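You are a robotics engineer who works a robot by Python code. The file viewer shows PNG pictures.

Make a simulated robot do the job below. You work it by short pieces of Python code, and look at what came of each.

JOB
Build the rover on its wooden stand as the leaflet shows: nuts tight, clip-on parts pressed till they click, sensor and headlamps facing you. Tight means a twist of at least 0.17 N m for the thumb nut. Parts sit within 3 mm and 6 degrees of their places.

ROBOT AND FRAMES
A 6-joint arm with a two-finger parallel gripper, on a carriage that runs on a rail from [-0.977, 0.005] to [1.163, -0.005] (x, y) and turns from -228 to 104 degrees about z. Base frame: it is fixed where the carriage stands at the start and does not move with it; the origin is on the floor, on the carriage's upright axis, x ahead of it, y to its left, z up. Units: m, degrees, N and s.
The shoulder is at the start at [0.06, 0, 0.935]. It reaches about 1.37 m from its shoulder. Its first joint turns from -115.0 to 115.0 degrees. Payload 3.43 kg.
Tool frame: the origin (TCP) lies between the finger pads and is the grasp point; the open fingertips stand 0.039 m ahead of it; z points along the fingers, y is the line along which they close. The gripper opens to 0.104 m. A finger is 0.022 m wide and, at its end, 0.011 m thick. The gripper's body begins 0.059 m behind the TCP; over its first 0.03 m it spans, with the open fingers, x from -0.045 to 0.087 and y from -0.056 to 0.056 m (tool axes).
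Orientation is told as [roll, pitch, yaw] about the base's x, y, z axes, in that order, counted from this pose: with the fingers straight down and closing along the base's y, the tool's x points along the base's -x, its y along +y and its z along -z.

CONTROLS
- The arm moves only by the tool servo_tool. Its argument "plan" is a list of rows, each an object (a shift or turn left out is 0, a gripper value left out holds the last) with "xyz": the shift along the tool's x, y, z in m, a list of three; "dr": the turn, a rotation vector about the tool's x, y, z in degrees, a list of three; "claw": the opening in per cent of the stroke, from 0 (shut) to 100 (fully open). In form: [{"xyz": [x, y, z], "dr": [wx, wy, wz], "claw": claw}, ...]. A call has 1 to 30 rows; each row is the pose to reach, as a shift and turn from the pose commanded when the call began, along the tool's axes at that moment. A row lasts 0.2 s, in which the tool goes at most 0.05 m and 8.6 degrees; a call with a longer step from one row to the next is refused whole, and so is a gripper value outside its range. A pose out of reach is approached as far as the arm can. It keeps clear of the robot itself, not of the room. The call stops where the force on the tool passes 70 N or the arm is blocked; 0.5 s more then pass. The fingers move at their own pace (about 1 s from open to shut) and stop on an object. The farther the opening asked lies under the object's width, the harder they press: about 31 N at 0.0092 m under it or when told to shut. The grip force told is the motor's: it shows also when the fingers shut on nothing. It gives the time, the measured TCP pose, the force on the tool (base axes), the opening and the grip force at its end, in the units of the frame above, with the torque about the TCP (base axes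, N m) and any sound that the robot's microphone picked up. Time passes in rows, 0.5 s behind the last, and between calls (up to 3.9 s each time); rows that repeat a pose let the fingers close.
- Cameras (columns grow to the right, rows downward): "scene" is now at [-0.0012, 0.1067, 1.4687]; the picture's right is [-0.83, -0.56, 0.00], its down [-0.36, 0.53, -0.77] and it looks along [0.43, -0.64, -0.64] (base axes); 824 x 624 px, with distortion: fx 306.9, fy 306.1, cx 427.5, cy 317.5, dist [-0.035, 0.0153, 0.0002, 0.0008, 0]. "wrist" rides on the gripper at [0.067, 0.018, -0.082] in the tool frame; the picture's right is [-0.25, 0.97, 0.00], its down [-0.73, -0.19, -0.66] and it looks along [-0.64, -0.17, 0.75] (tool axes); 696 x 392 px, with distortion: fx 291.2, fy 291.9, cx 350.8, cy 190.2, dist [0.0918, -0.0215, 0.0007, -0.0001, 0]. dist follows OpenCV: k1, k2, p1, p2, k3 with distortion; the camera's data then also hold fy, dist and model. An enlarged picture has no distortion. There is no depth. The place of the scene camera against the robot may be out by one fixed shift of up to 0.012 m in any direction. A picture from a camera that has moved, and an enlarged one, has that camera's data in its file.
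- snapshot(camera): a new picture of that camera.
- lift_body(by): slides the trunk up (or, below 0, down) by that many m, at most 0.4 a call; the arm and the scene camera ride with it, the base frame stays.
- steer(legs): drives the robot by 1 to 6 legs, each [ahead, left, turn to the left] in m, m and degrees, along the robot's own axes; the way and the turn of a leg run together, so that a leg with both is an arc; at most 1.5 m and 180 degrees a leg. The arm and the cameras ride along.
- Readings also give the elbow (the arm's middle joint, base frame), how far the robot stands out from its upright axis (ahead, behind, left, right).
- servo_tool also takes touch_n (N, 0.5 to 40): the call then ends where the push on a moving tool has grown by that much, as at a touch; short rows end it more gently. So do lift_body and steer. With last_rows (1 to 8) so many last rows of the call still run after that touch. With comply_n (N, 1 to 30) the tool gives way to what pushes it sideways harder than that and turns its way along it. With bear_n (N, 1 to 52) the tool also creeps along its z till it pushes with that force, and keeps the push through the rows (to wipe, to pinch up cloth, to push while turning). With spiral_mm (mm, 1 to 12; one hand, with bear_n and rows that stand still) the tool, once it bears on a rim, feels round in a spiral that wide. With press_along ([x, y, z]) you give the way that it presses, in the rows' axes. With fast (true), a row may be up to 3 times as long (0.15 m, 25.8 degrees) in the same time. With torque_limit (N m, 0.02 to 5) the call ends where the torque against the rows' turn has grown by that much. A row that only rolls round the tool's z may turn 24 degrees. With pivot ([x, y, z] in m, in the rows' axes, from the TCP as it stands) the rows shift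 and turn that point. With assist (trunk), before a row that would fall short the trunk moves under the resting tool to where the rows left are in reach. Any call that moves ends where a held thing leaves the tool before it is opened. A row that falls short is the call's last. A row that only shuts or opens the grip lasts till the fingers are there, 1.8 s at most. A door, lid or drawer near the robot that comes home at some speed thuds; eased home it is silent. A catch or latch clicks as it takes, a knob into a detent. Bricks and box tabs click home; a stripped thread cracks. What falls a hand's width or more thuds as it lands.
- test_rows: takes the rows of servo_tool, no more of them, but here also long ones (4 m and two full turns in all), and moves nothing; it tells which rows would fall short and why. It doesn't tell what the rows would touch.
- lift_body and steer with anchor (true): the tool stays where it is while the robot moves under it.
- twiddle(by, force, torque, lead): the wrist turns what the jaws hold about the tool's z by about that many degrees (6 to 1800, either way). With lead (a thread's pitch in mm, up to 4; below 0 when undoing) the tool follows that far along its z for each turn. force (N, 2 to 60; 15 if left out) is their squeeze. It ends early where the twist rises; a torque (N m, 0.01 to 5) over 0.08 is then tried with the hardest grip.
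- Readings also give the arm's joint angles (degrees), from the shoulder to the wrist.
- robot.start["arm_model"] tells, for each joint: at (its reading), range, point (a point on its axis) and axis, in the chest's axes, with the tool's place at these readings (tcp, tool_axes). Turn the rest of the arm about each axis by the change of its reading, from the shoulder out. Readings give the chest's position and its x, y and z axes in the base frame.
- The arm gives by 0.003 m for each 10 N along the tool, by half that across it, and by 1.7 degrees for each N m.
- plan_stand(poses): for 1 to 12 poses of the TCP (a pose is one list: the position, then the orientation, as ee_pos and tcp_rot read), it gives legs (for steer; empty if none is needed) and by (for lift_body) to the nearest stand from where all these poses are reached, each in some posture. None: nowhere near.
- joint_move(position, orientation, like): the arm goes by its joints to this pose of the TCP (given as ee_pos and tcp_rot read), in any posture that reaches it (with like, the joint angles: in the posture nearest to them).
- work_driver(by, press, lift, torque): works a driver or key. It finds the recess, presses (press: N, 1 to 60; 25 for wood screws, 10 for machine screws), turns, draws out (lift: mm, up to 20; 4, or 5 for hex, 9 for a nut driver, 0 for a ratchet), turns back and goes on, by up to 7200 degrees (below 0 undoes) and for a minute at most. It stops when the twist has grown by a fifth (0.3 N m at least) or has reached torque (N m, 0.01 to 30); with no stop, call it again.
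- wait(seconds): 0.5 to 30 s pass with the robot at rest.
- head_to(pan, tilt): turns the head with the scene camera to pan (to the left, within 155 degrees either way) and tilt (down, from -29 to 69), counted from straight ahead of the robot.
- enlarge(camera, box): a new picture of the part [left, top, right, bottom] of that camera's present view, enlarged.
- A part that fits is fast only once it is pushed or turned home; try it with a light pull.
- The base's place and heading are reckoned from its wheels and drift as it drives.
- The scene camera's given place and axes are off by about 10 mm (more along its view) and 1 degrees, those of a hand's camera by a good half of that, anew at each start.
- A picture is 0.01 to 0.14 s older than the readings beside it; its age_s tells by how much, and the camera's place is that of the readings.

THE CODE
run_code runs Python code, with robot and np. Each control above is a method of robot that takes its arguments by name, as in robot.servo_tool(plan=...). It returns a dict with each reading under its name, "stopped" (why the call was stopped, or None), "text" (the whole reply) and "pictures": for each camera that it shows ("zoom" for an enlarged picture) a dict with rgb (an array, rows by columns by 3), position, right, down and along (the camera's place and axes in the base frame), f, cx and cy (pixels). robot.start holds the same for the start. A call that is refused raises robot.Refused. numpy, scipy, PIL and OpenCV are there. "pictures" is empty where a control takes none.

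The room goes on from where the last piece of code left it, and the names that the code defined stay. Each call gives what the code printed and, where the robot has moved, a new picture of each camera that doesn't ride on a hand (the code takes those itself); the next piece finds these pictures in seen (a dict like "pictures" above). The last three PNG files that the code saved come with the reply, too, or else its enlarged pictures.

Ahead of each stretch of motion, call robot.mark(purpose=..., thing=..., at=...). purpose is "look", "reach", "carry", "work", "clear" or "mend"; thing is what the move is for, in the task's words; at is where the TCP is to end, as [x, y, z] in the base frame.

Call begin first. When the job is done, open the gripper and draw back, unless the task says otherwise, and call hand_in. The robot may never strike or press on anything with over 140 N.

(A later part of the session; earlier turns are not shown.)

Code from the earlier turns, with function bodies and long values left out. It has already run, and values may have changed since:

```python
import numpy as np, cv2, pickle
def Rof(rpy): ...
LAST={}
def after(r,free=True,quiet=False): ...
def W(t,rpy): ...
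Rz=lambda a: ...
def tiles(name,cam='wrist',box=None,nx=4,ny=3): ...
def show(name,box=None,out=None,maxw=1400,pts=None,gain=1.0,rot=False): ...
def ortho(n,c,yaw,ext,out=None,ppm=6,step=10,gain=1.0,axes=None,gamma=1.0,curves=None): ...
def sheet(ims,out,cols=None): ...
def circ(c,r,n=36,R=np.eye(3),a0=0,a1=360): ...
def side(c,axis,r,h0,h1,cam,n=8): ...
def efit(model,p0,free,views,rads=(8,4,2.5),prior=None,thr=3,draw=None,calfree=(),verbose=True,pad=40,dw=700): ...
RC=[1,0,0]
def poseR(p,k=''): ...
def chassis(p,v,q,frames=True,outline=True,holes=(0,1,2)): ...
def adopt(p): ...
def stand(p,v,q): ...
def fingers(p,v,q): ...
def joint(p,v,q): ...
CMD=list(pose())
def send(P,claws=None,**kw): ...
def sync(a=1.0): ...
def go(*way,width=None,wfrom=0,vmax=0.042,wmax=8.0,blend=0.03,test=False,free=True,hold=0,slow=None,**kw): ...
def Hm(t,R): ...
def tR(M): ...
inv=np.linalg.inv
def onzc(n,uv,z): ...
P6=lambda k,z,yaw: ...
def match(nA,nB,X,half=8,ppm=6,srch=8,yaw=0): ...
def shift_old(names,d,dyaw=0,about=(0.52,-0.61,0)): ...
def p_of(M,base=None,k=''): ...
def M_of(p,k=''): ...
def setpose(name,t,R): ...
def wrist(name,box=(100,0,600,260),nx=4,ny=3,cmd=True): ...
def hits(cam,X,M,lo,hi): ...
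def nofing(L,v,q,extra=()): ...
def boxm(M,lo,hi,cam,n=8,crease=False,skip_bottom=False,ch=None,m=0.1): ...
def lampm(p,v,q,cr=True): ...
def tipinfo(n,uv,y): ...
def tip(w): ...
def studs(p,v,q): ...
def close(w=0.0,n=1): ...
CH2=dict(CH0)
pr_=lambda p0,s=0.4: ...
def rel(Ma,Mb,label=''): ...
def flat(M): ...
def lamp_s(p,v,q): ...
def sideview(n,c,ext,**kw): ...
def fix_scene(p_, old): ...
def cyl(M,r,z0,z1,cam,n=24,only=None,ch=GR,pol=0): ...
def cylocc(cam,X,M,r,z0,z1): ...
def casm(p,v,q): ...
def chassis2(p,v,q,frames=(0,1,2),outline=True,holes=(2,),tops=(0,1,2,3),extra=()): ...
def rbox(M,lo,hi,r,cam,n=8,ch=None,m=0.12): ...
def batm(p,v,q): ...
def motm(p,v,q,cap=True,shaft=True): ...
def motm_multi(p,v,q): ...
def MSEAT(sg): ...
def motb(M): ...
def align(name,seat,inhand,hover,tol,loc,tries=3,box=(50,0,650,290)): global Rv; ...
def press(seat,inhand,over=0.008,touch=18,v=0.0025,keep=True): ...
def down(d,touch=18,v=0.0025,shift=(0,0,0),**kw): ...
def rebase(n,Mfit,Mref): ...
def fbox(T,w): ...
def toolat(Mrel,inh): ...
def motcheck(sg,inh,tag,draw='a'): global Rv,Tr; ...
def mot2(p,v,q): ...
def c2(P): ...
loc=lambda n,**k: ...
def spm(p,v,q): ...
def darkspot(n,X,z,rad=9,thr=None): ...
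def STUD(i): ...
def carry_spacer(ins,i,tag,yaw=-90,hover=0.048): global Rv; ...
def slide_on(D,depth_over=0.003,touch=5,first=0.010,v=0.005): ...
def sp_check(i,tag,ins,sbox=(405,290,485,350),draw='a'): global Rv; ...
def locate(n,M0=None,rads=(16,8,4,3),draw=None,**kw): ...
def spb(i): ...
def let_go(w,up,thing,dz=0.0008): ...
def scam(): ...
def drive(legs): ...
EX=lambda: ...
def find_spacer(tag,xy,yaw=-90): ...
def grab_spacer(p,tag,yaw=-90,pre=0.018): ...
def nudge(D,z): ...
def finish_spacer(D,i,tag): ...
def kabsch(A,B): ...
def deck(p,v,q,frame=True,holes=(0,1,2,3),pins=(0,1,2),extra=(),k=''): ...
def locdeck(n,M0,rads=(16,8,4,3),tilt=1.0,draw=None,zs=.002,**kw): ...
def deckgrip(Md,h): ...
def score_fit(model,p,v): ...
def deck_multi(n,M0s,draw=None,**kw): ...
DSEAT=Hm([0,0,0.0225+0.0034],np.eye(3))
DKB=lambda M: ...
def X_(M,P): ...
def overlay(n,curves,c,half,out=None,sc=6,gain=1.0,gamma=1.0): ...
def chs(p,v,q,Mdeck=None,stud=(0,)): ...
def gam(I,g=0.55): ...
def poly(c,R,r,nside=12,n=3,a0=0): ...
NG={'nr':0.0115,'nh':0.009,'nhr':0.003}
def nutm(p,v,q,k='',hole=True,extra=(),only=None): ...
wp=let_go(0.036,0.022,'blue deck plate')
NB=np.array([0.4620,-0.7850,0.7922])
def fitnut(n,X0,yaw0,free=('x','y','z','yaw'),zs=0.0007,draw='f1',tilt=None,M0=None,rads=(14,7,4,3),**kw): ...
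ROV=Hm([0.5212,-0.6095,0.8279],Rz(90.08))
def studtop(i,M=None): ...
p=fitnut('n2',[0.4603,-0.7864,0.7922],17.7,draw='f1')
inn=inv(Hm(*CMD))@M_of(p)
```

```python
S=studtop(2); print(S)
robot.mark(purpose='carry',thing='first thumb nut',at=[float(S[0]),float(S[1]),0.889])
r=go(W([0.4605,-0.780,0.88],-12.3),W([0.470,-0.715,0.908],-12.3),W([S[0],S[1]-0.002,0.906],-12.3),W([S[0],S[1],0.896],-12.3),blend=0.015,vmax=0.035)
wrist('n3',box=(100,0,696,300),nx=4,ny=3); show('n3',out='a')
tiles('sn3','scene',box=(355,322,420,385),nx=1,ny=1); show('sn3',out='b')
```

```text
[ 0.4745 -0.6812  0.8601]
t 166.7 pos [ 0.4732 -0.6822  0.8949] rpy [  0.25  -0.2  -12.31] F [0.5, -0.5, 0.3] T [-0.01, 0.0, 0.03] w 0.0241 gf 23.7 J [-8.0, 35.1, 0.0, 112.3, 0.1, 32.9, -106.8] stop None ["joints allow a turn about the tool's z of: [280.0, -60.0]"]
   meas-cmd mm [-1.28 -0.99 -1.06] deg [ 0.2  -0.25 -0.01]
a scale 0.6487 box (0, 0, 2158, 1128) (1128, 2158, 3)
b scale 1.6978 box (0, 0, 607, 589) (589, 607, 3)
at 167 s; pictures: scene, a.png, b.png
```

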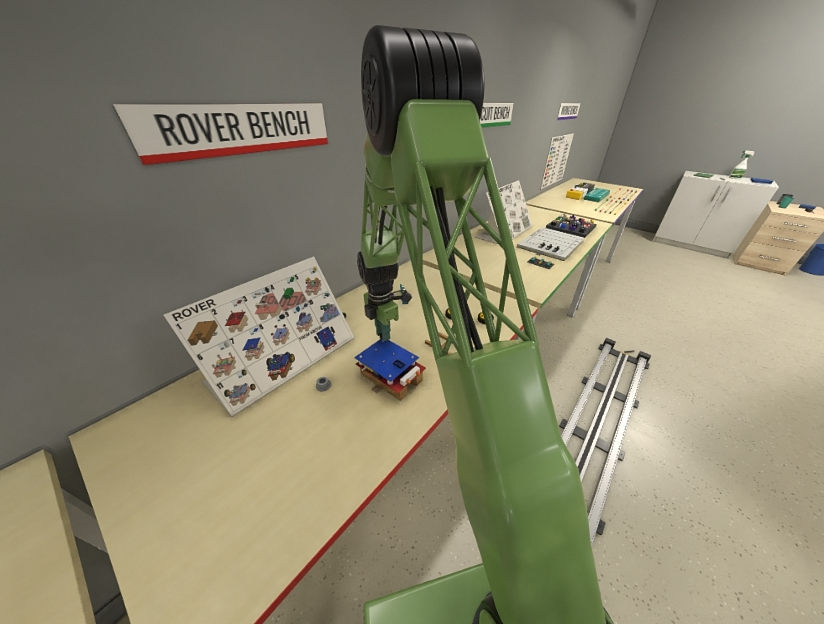

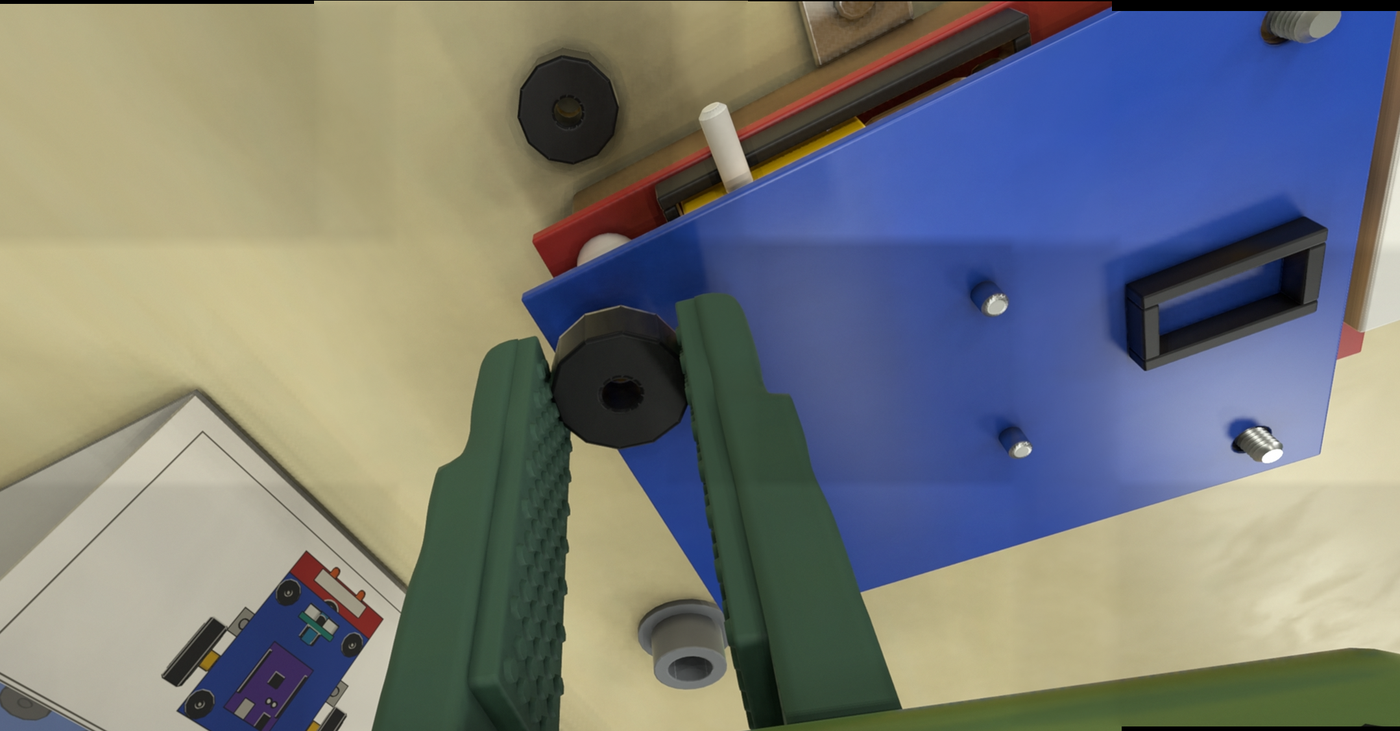

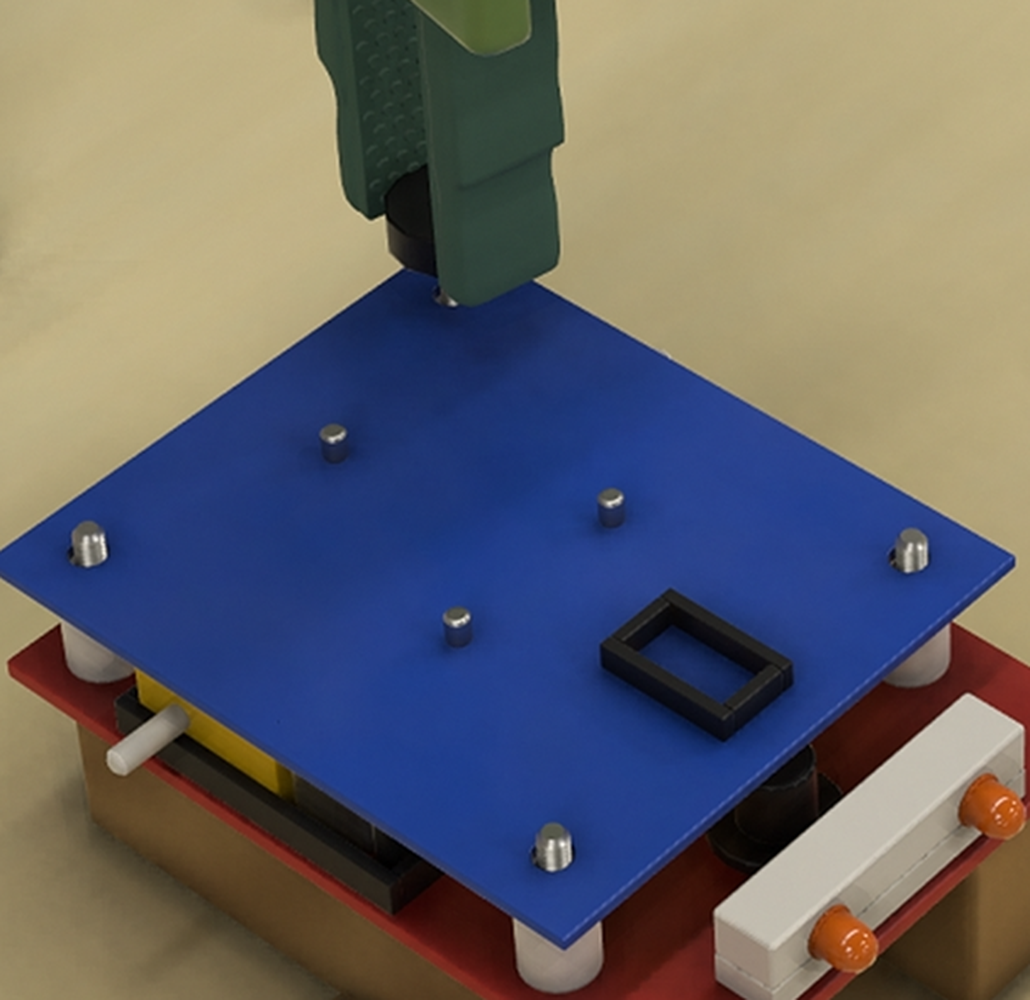

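```python
def studs(p,v,q,idx=(0,1,2,3),extra=()):
    M=M_of(p); L=[]
    for i in idx:
        c=X_(M@STUD(i),[0,0,p['sth']])[0]
        X,T,N=circ(c,0.00197,n=20); 
        d=c-q['position']; d[2]=0; far=(N@d)>0 
        L.append((X,T,np.ones(len(X),bool),RC,0))
        X,T,ok=side(c,[0,0,1],0.00293,-0.0015,-0.0045,q['position'],n=5)[:3]
        L.append((X,T,ok,RC,0))
    return nofing(L,v,q,extra=extra)
Md=locdeck('d7b',ROV@DSEAT,holes=(),draw='f1')
p=p_of(Md@inv(DSEAT),CH2)
p=efit(studs,p,['x','y','yaw'],['d7b'],rads=(8,4,3),draw='f2',dw=1200)
rel(Md,M_of(p),'studs in deck frame (d7b)')
DOFF=inv(Md)@M_of(p)
NUTB=lambda M:(M,np.array([-0.013,-0.013,-0.013]),np.array([0.013,0.013,0.001]))
Mn=Hm(*CMD)@inn
Md=locdeck('n3',ROV@DSEAT,holes=(),extra=[NUTB(Mn)],draw='f3')
```

```text
x=0.52132(0.00006)  y=-0.60939(0.00002)  z=0.85303(0.00006)  rx=0.03214(0.02964)  ry=-0.00373(0.04287)  yaw=90.17817(0.03365)
{'d7b': (90, 0.18)}
x=0.52114(0.00002)  y=-0.60954(0.00001)  yaw=89.91567(0.01210)
{'d7b': (113, 0.24)}
studs in deck frame (d7b) mm [ -0.16   0.17 -25.9 ] deg [-0.   -0.   -0.26]
x=0.52080(0.00005)  y=-0.61075(0.00003)  z=0.85328(0.00003)  rx=0.36110(0.03451)  ry=0.07317(0.04390)  yaw=90.17681(0.03267)
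{'n3': (103, 0.14)}
at 167 s; pictures: f1.png, f2.png, f3.png
```

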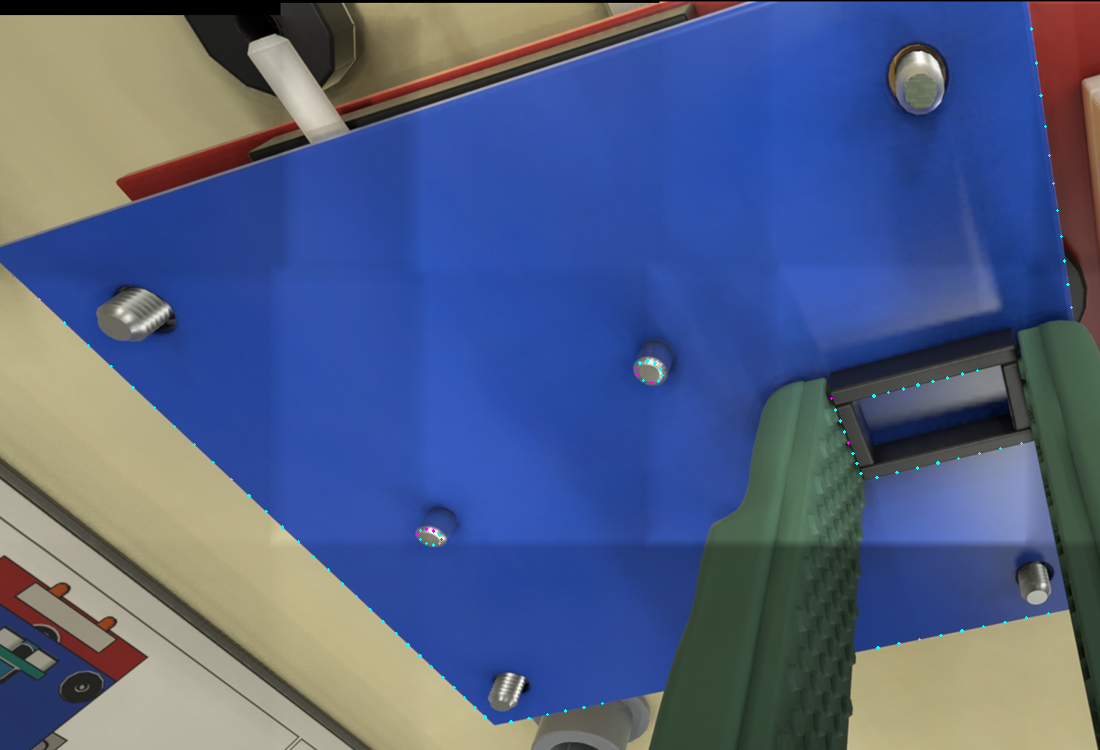

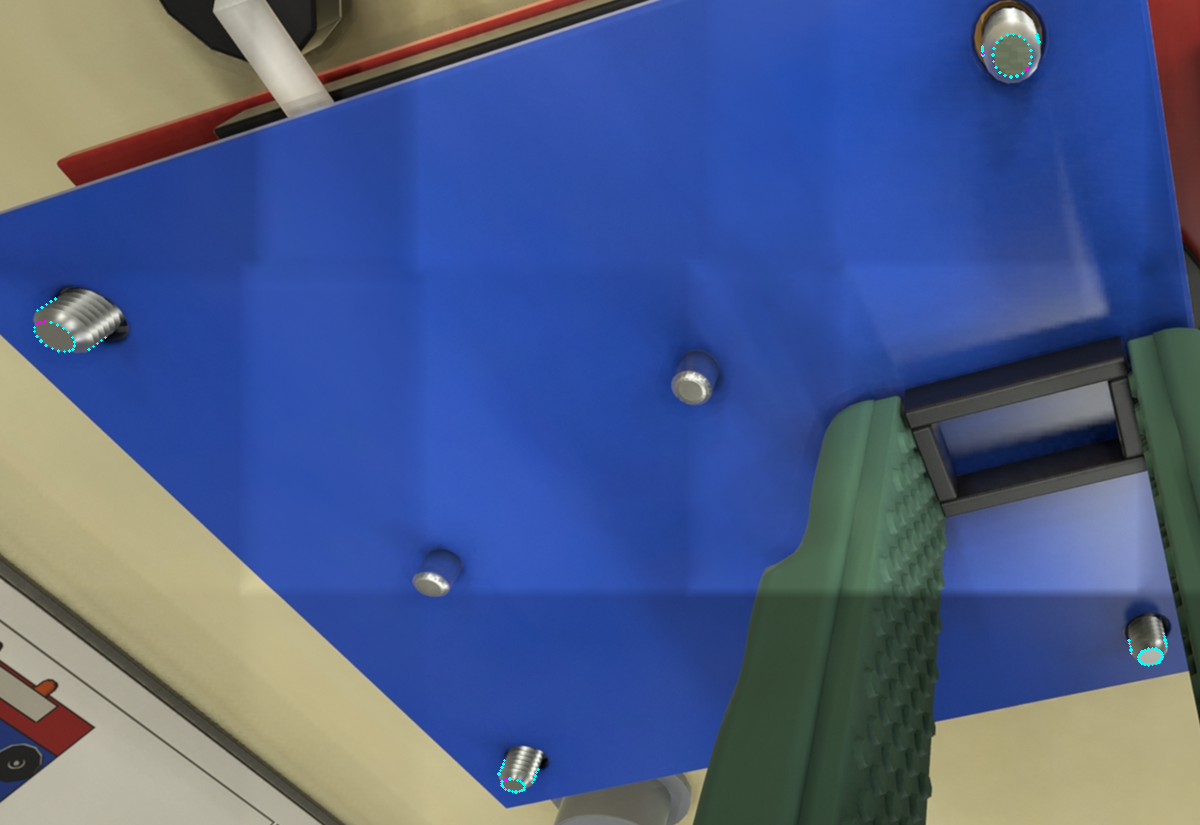

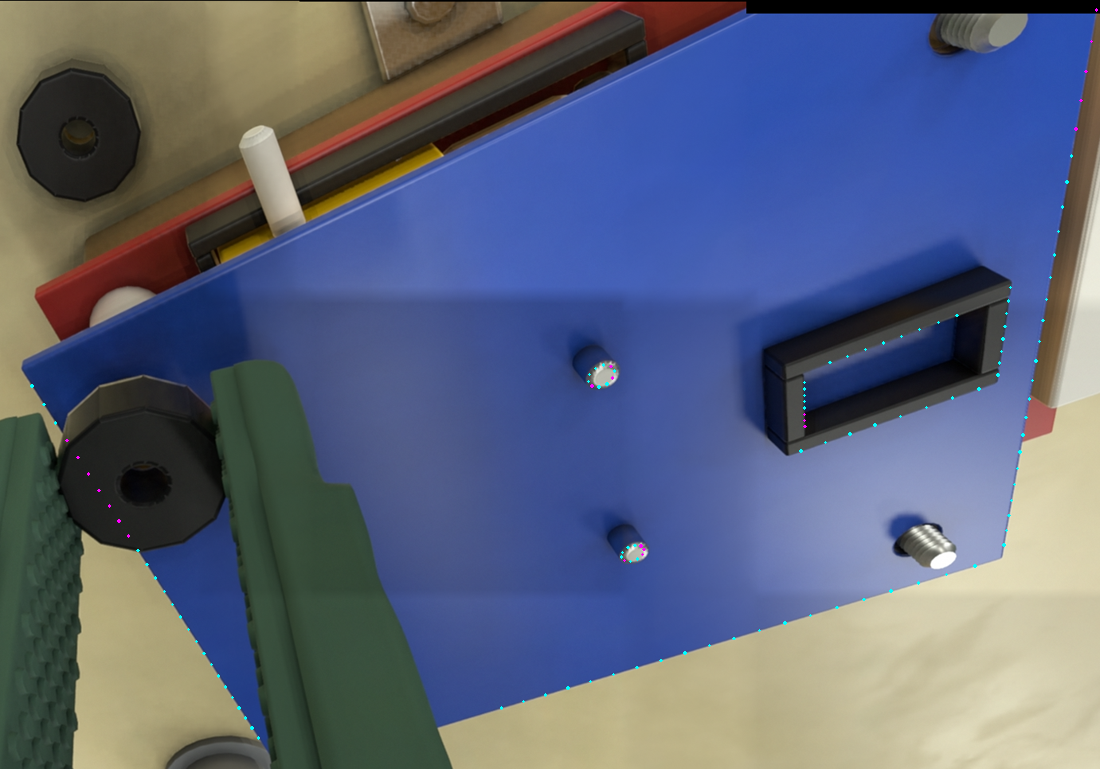

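```python
def stud_err(n,i,inn,draw=None):
    Mn=Hm(*CMD)@inn
    Md=locdeck(n,ROV@DSEAT,holes=(),draw=draw)
    S=X_(Md@DOFF@STUD(i),[0,0,CH2['sth']])[0]
    B=X_(Mn,[0,0,-0.012])[0]
    print('stud',S,'nut bottom',B,'stud-nut mm',(S-B)*1000)
    return S,B
p=fitnut('n3',None,None,M0=Hm(*CMD)@inn,draw='f1',zs=0.0003); inn2=inv(Hm(*CMD))@M_of(p); print(inn2[:3,3]*1000)
S,B=stud_err('n3',2,inn2)
```

```text
x=0.47451(0.00009)  y=-0.68103(0.00005)  z=0.87867(0.00015)  yaw=17.94851(1.07786)
{'n3': (40, 0.38)}
[ 0.0147  0.2065 17.335 ]
x=0.52080(0.00005)  y=-0.61075(0.00003)  z=0.85328(0.00003)  rx=0.36110(0.03451)  ry=0.07317(0.04390)  yaw=90.17681(0.03267)
{'n3': (103, 0.14)}
stud [ 0.4737 -0.6825  0.8599] nut bottom [ 0.4745 -0.681   0.8667] stud-nut mm [-0.7647 -1.4722 -6.7418]
at 167 s; pictures: f1.png
```

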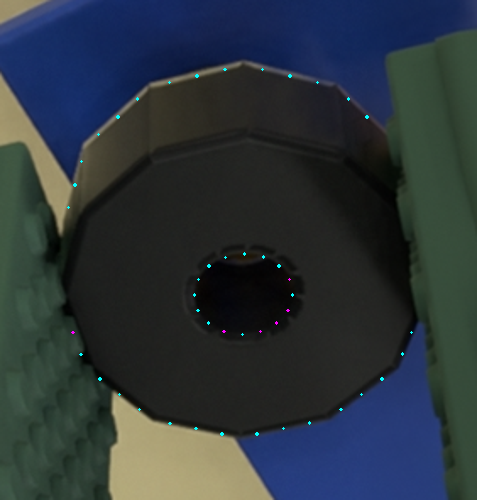

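```python
def set_nut(S,B,touch=4,over=0.004):
    d=S-B; t,R=CMD[0].copy(),CMD[1].copy()
    z_touch=t[2]+d[2]
    r=go(W(t+[d[0],d[1],-0.003],R),W([t[0]+d[0],t[1]+d[1],z_touch-over],R),vmax=0.003,blend=0.001,touch_n=touch,free=False)
    print('below first-touch height mm',(z_touch-CMD[0][2])*1000)
    return z_touch
zt=set_nut(S,B)
wrist('n4',box=(100,0,696,300),nx=4,ny=3)
p=fitnut('n4',None,None,M0=Hm(*CMD)@inn2,draw='f1',zs=0.0005); inn3=inv(Hm(*CMD))@M_of(p); print(inn3[:3,3]*1000)
S,B=stud_err('n4',2,inn3)
tiles('sn4','scene',box=(372,325,402,355),nx=1,ny=1); show('sn4',out='b')
```

```text
t 168.1 pos [ 0.472  -0.6836  0.889 ] rpy [  0.27  -0.08 -12.32] F [2.7, 2.6, -3.1] T [0.01, 0.02, 0.0] w 0.0241 gf 23.9 J [-8.0, 35.6, 0.0, 112.3, 0.2, 32.3, -106.7] stop stopped in row 5: the force on the tool changed by as much as was asked; the commanded pose now lies on the row's line, as far along as the tool got ["joints allow a turn about the tool's z of: [280.0, -60.0]", "stopped in row 5: the force on the tool changed by as much as was asked; the commanded pose now lies on the row's line, as far along as the tool got"]
   meas-cmd mm [-1.68 -0.86  3.73] deg [ 0.25 -0.14 -0.02]
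   cmd now [ 0.4737 -0.6827  0.8889]
below first-touch height mm 0.36220431116085194
x=0.47305(0.00010)  y=-0.68214(0.00006)  z=0.87254(0.00018)  yaw=18.51222(0.88441)
{'n4': (41, 0.36)}
[ 0.7743  0.415  16.3547]
x=0.52066(0.00006)  y=-0.61107(0.00004)  z=0.85356(0.00004)  rx=0.41284(0.03774)  ry=0.13289(0.04722)  yaw=90.45915(0.04536)
{'n4': (85, 0.14)}
stud [ 0.474  -0.683   0.8603] nut bottom [ 0.473  -0.6821  0.8605] stud-nut mm [ 0.9186 -0.9031 -0.2225]
b scale 2.1786 box (0, 0, 458, 459) (459, 458, 3)
at 168 s; pictures: scene, f1.png, b.png
```

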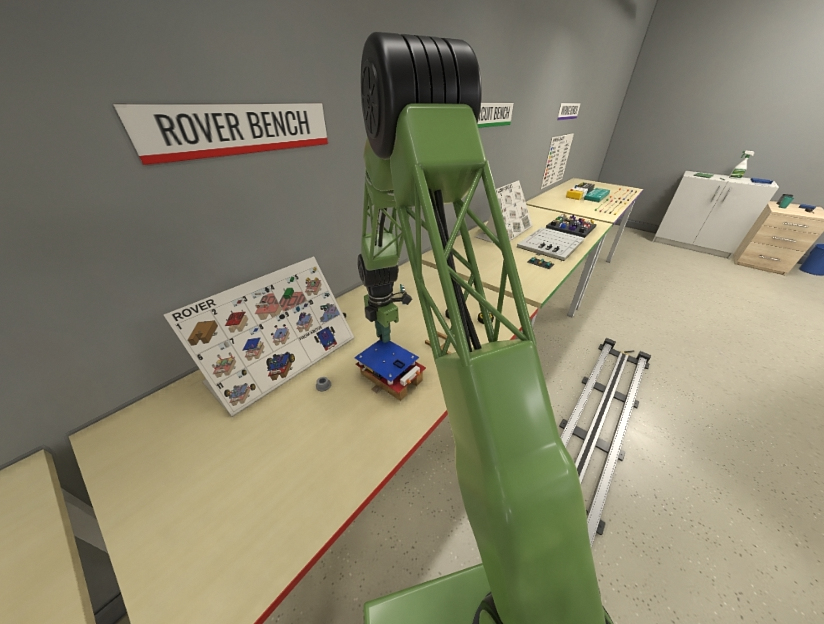

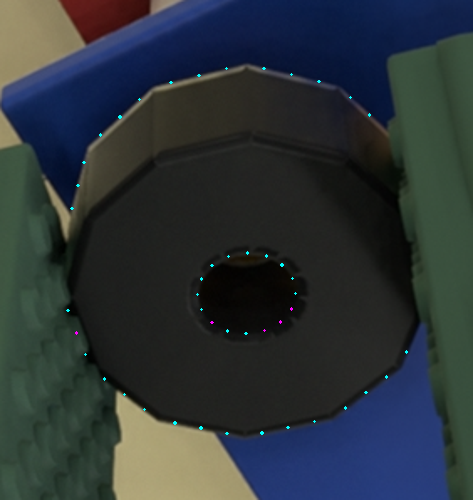

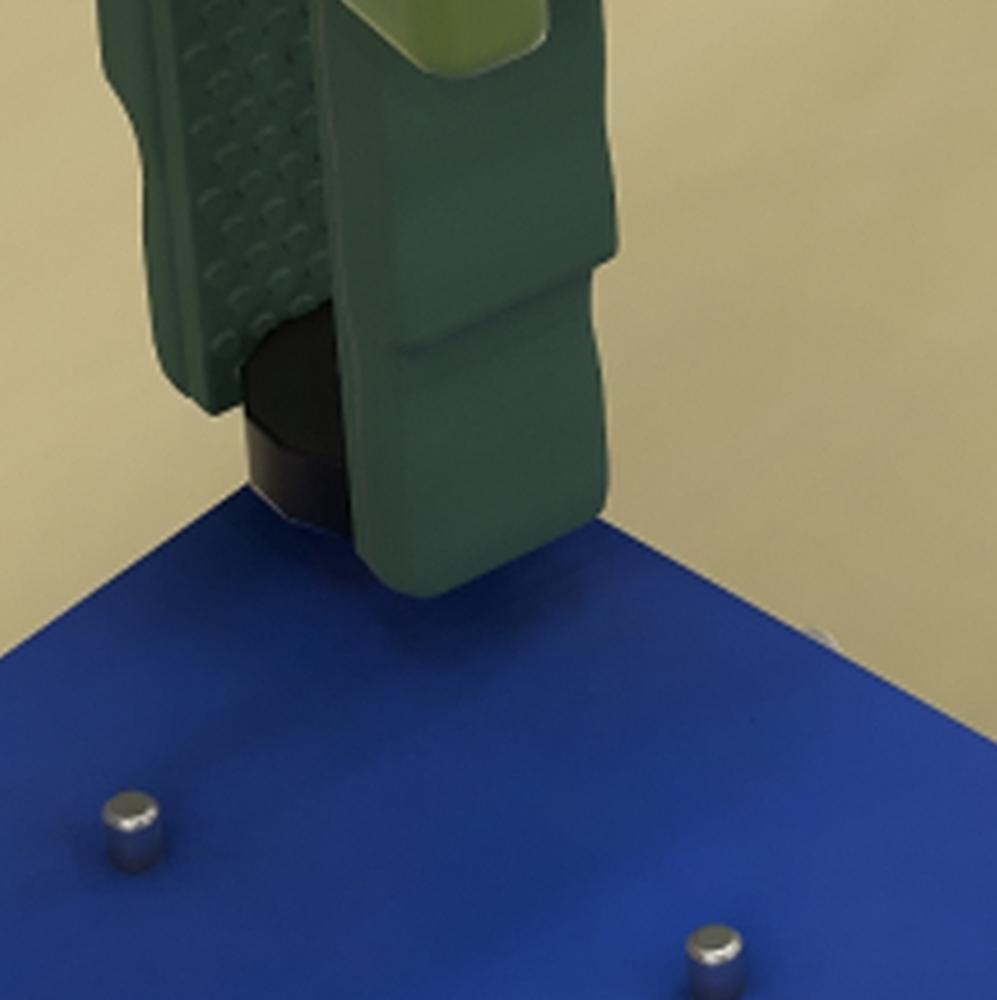

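```python
robot.mark(purpose='work',thing='first thumb nut',at=[0.4737,-0.6827,0.883])
p_before=np.array(LAST['ee_pos']); 
r=robot.twiddle(by=720,force=15,torque=0.24,lead=1.0)
print(r['text'])
after(r,free=False)
```

```text
time_s: 204.5
ee_pos: [0.4741, -0.6824, 0.886]
tcp_rot: [0.5, 0.5, 167.2]
contact_force: [0.9, -0.1, 0.1]
mean force: [0.03, -0.17, -0.08]
torque: [-0.01, 0.03, 0.01]
grip_width: 0.0365
grasp_force: 0.1
joint angles: [-7.9, 35.7, 0.0, 112.8, 1.3, 31.2, 72.6]
elbow: [0.6059, -0.437, 1.4701]
trunk travel left (down, up): [-0.55, 0.44]
robot x, y, heading: [0.8566, 0.0012, -126.8]
stands out: [1.345, 0.428, 0.509, 1.735]
chest position: [0.8569, -0.0036, 0.9342]
chest axes: [[-0.6022, -0.7983, 0.0], [0.7983, -0.6022, 0.0], [0.0, 0.0, 1.0]]
head pan, tilt: [-15.0, 36.0]
fingers rolled: 720.0
strokes: 5
t 204.5 pos [ 0.4744 -0.6832  0.8868] rpy [  0.48   0.58 167.24] F [0.9, -0.1, 0.1] T [-0.01, 0.03, 0.01] w 0.0365 gf 0.1 J [-7.9, 35.7, 0.0, 112.8, 1.3, 31.2, 72.6] stop None ['mean force: [0.03, -0.17, -0.08]', 'fingers rolled: 720.0', 'strokes: 5']
at 205 s; pictures: scene
```

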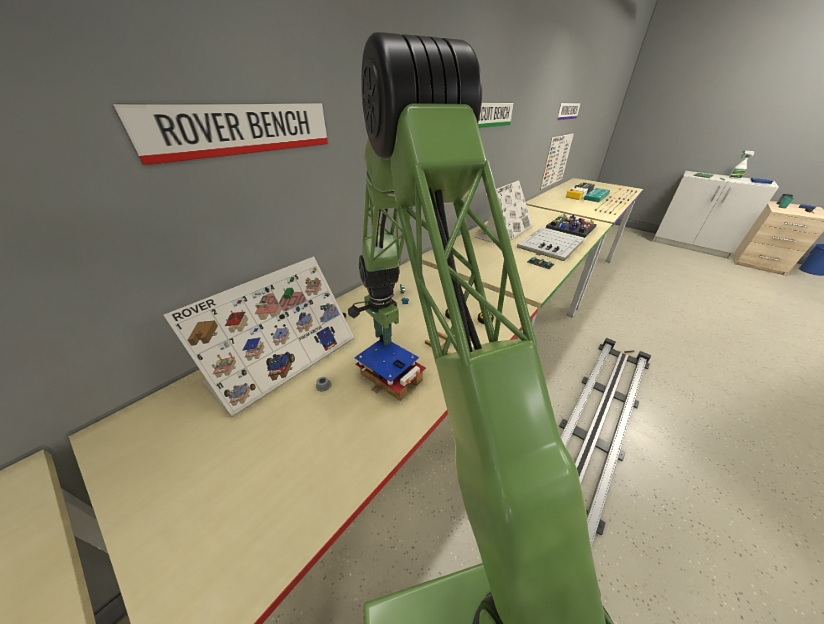

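```python
CMD[0]=np.array([0.4741,-0.6827,0.8866]); CMD[1]=Rof([0.3,0.3,167.4])
wrist('n5',box=(0,0,696,300),nx=5,ny=3); show('n5',out='a')
tiles('sn5','scene',box=(372,325,402,355),nx=1,ny=1); show('sn5',out='b')
Md=locdeck('n5',ROV@DSEAT,holes=(),draw='f1')
```

```text
a scale 0.5551 box (0, 0, 2522, 1143) (1143, 2522, 3)
b scale 2.1786 box (0, 0, 458, 459) (459, 458, 3)
x=0.52024(0.00004)  y=-0.61100(0.00010)  z=0.85462(0.00012)  rx=0.17392(0.05166)  ry=0.14485(0.05735)  yaw=90.62662(0.03132)
{'n5': (89, 0.25)}
at 205 s; pictures: a.png, b.png, f1.png
```

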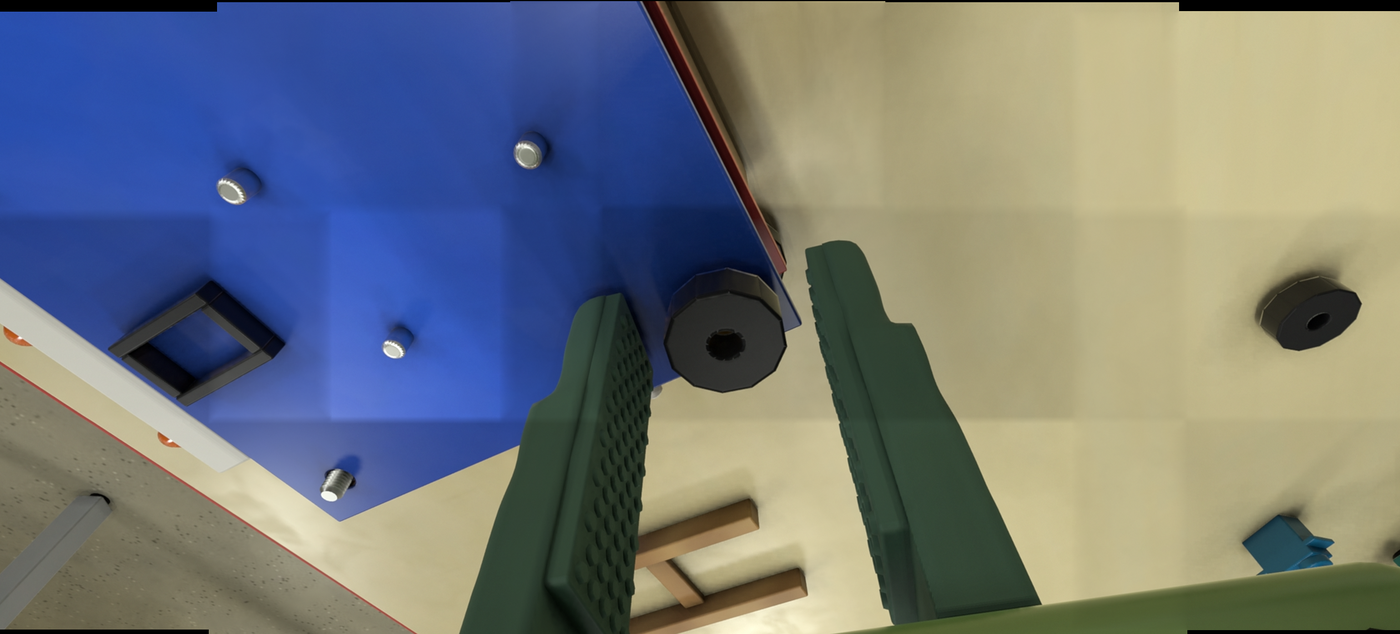

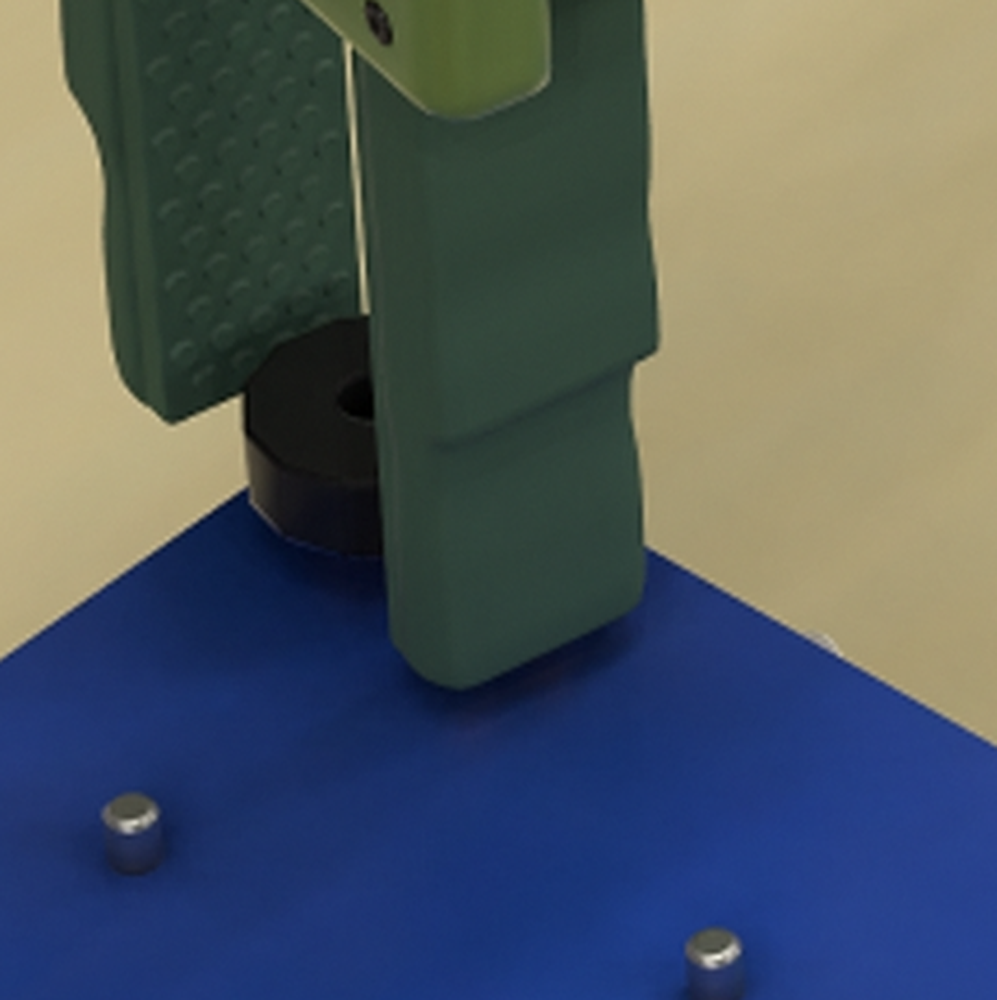

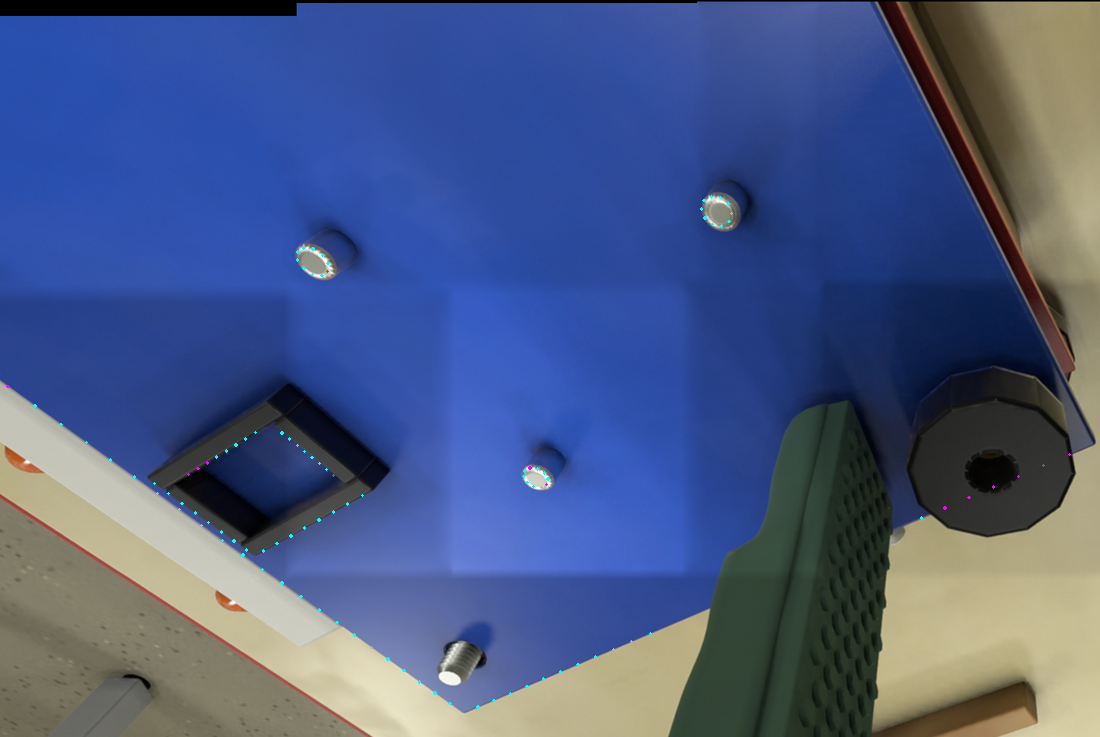

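```python
def nut_height(n,i,Md,h0,yaw0,draw=None,extra=(),hole=True):
    B=Md@DOFF@STUD(i); c=X_(B,[0,0,0.0259])[0]; up_=Md[:3,2]
    def m(p,v,q):
        pp=p_of(Hm(c+up_*p['h']+[p['dx'],p['dy'],0],Md[:3,:3]@Rz(p['a']-90)),NG)
        return nutm(pp,v,q,extra=extra,hole=hole)
    p={'h':h0,'a':yaw0,'dx':0,'dy':0}
    p=efit(m,p,['h'],[n],rads=(14,8),verbose=False,prior={'h':(h0,0.003)})
    p=efit(m,p,['h','a','dx','dy'],[n],rads=(8,4,3),prior={'h':(h0,0.003),'a':(yaw0,10),'dx':(0,0.0002),'dy':(0,0.0002)},draw=draw,dw=500)
    return p
p=nut_height('n5',2,Md,0.016,18,draw='f1')
Md4=locdeck('n4',ROV@DSEAT,holes=())
p=nut_height('n4',2,Md4,0.018,18,draw='f2')
```

```text
h=0.01512(0.00014)  a=15.78505(0.83242)  dx=0.00025(0.00009)  dy=0.00009(0.00006)
{'n5': (46, 0.59)}
x=0.52066(0.00006)  y=-0.61107(0.00004)  z=0.85356(0.00004)  rx=0.41284(0.03774)  ry=0.13289(0.04722)  yaw=90.45915(0.04536)
{'n4': (85, 0.14)}
h=0.01728(0.00016)  a=17.95599(1.29853)  dx=-0.00009(0.00010)  dy=0.00042(0.00007)
{'n4': (39, 0.71)}
at 205 s; pictures: f1.png, f2.png
```

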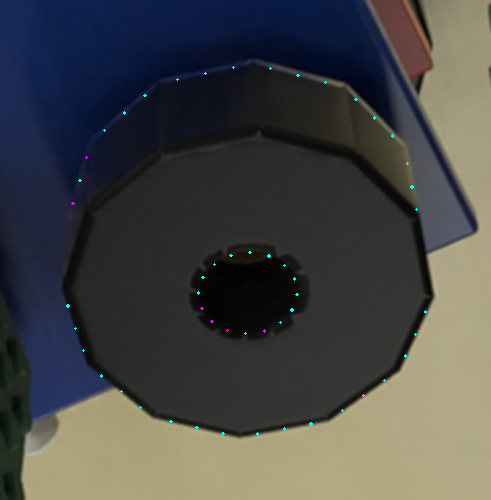

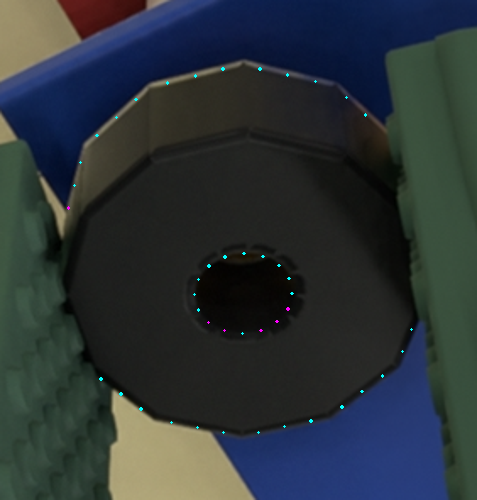

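```python
robot.mark(purpose='work',thing='first thumb nut',at=[0.4741,-0.6827,0.8835])
r=robot.twiddle(by=1600,force=15,torque=0.24,lead=1.0)
print(r['text'])
after(r,free=False)
```

```text
time_s: 255.6
ee_pos: [0.4732, -0.6822, 0.8824]
tcp_rot: [0.5, 0.3, -164.9]
contact_force: [0.6, -0.2, -0.3]
mean force: [0.04, -0.16, -0.22]
torque: [0.03, 0.06, 0.0]
grip_width: 0.0357
grasp_force: 0.1
joint angles: [-7.8, 35.9, 0.0, 113.0, 0.9, 30.9, 44.9]
elbow: [0.6086, -0.4352, 1.4679]
trunk travel left (down, up): [-0.55, 0.44]
robot x, y, heading: [0.8566, 0.0012, -126.8]
stands out: [1.345, 0.428, 0.509, 1.735]
chest position: [0.8569, -0.0036, 0.9342]
chest axes: [[-0.6022, -0.7983, 0.0], [0.7983, -0.6022, 0.0], [0.0, 0.0, 1.0]]
head pan, tilt: [-15.0, 36.0]
fingers rolled: 734.0
strokes: 6
stopped: the twist at the wrist rose to the torque asked for
t 255.6 pos [ 0.4738 -0.6805  0.8827] rpy [   0.45    0.09 -164.95] F [0.6, -0.2, -0.3] T [0.03, 0.06, 0.0] w 0.0357 gf 0.1 J [-7.8, 35.9, 0.0, 113.0, 0.9, 30.9, 44.9] stop the twist at the wrist rose to the torque asked for ['mean force: [0.04, -0.16, -0.22]', 'fingers rolled: 734.0', 'strokes: 6', 'stopped: the twist at the wrist rose to the torque asked for']
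at 256 s; pictures: scene
```

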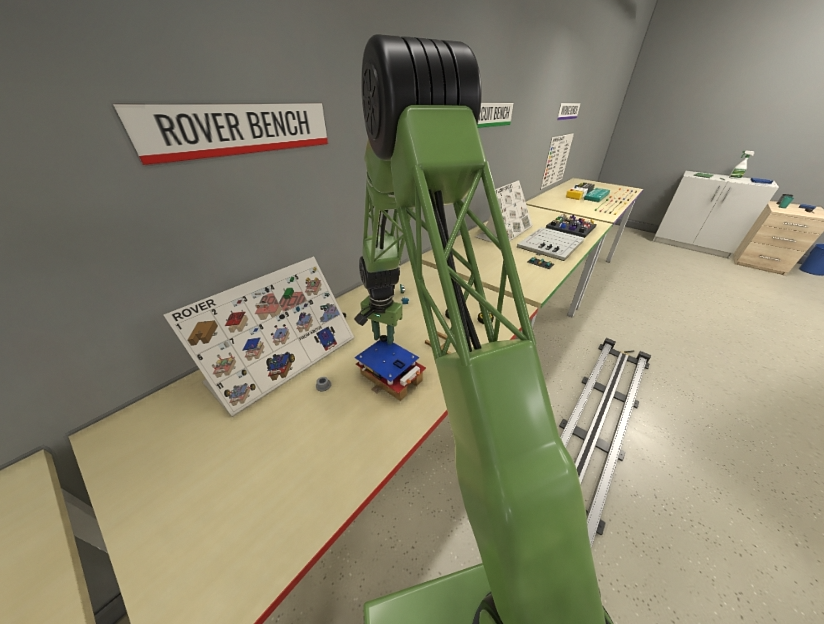

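```python
CMD[0]=np.array([0.4738,-0.6820,0.8830]); CMD[1]=Rof([0.3,0.2,-165.0])
wrist('n6',box=(0,0,696,300),nx=5,ny=3); show('n6',out='a')
tiles('sn6','scene',box=(372,325,402,355),nx=1,ny=1); show('sn6',out='b')
Md=locdeck('n6',ROV@DSEAT,holes=())
best=None
for a0 in (0,10,20):
    p=nut_height('n6',2,Md,0.013,a0,draw='f1')
print('TCP above deck',(inv(Md)@np.r_[CMD[0],1])[:3]*1000)
```

```text
a scale 0.5551 box (0, 0, 2522, 1143) (1143, 2522, 3)
b scale 2.1786 box (0, 0, 458, 459) (459, 458, 3)
x=0.52090(0.00003)  y=-0.61204(0.00003)  z=0.85439(0.00005)  rx=-0.10955(0.05725)  ry=-0.21016(0.05109)  yaw=89.83186(0.04709)
{'n6': (72, 0.2)}
h=0.01283(0.00022)  a=-5.06577(1.76674)  dx=0.00030(0.00014)  dy=0.00029(0.00005)
{'n6': (42, 1.1)}
h=0.01273(0.00021)  a=15.64520(1.65919)  dx=0.00025(0.00013)  dy=0.00023(0.00007)
{'n6': (42, 1.27)}
h=0.01299(0.00019)  a=22.19188(1.07503)  dx=0.00039(0.00013)  dy=0.00032(0.00005)
{'n6': (46, 0.96)}
TCP above deck [-69.9904  46.8392  28.9609]
at 256 s; pictures: a.png, b.png, f1.png
```

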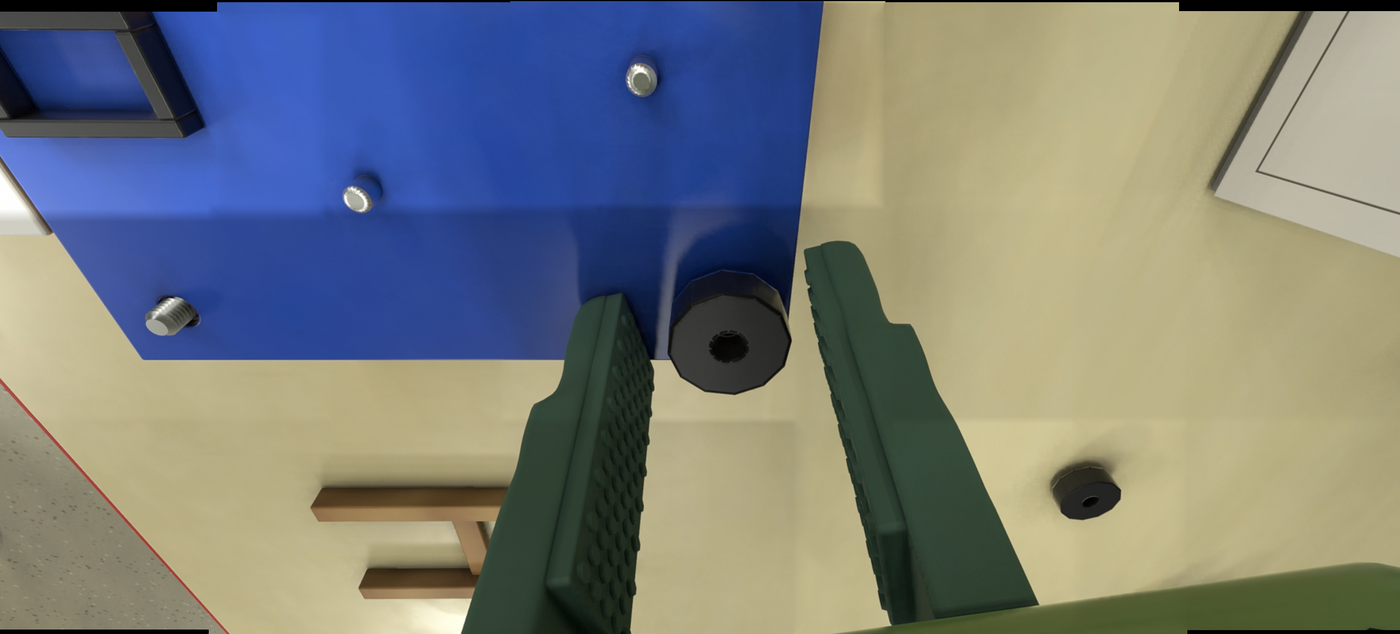

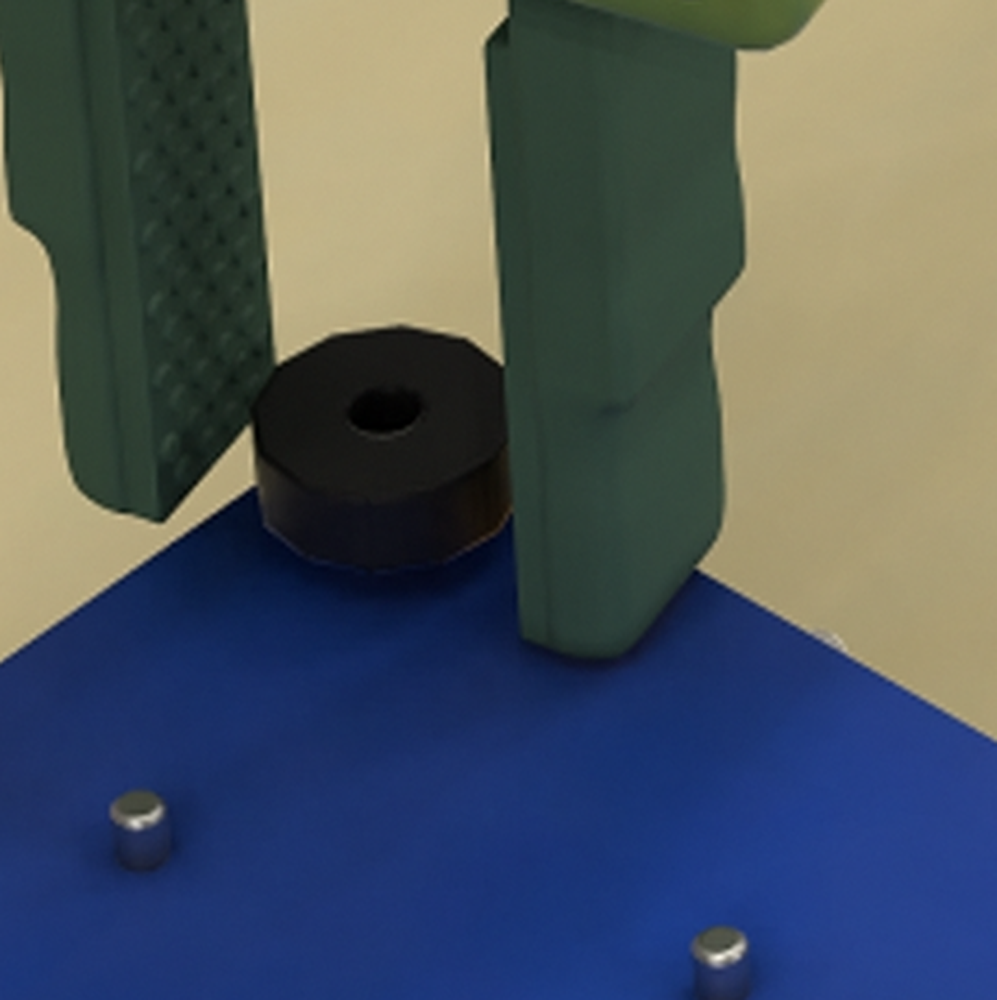

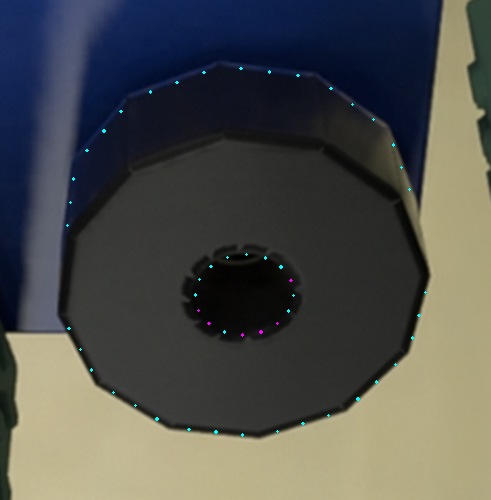

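```python
NZ=0.7930
def findnut(n,X,draw='f1',free=('x','y','yaw'),z=None):
    X=np.array([X[0],X[1],NZ if z is None else z]); best=None
    import io,contextlib
    for a0 in (0,10,20):
        with contextlib.redirect_stdout(io.StringIO()):
            p=fitnut(n,X,a0,free=free,draw=None,rads=(25,12,5,3),hole=False)
            p=fitnut(n,[p['x'],p['y'],p['z']],p['yaw'],free=free,draw=None,rads=(5,4,3,2.5),hole=False)
        s=score_fit(lambda p,v,q:nutm(p,v,q,hole=False),p,n)
        if best is None or s>best[0]: best=(s,p)
    p=best[1]
    return fitnut(n,[p['x'],p['y'],p['z']],p['yaw'],free=free,draw=draw,rads=(4,3,3,2.5),hole=False)
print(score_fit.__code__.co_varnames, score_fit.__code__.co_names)
ims=[ortho(n,[0.340,-0.844,NZ],0,(-22,22,-22,22),ppm=10,step=5,gamma=0.6) for n in ('n5','n6','sn1')]+[ortho(n,[0.416,-0.96,NZ],0,(-22,22,-22,22),ppm=10,step=5,gamma=0.6) for n in ('h45','h53f')]+[ortho(n,[0.4495,-0.679,NZ],0,(-22,22,-22,22),ppm=10,step=5,gamma=0.6) for n in ('n3',)]
sheet(ims,'o1',cols=3)
```

```text
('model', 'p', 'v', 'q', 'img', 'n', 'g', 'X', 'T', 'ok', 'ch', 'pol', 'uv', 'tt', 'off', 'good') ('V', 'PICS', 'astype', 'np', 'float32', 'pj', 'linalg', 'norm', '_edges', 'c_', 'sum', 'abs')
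at 256 s; pictures: o1.png
```

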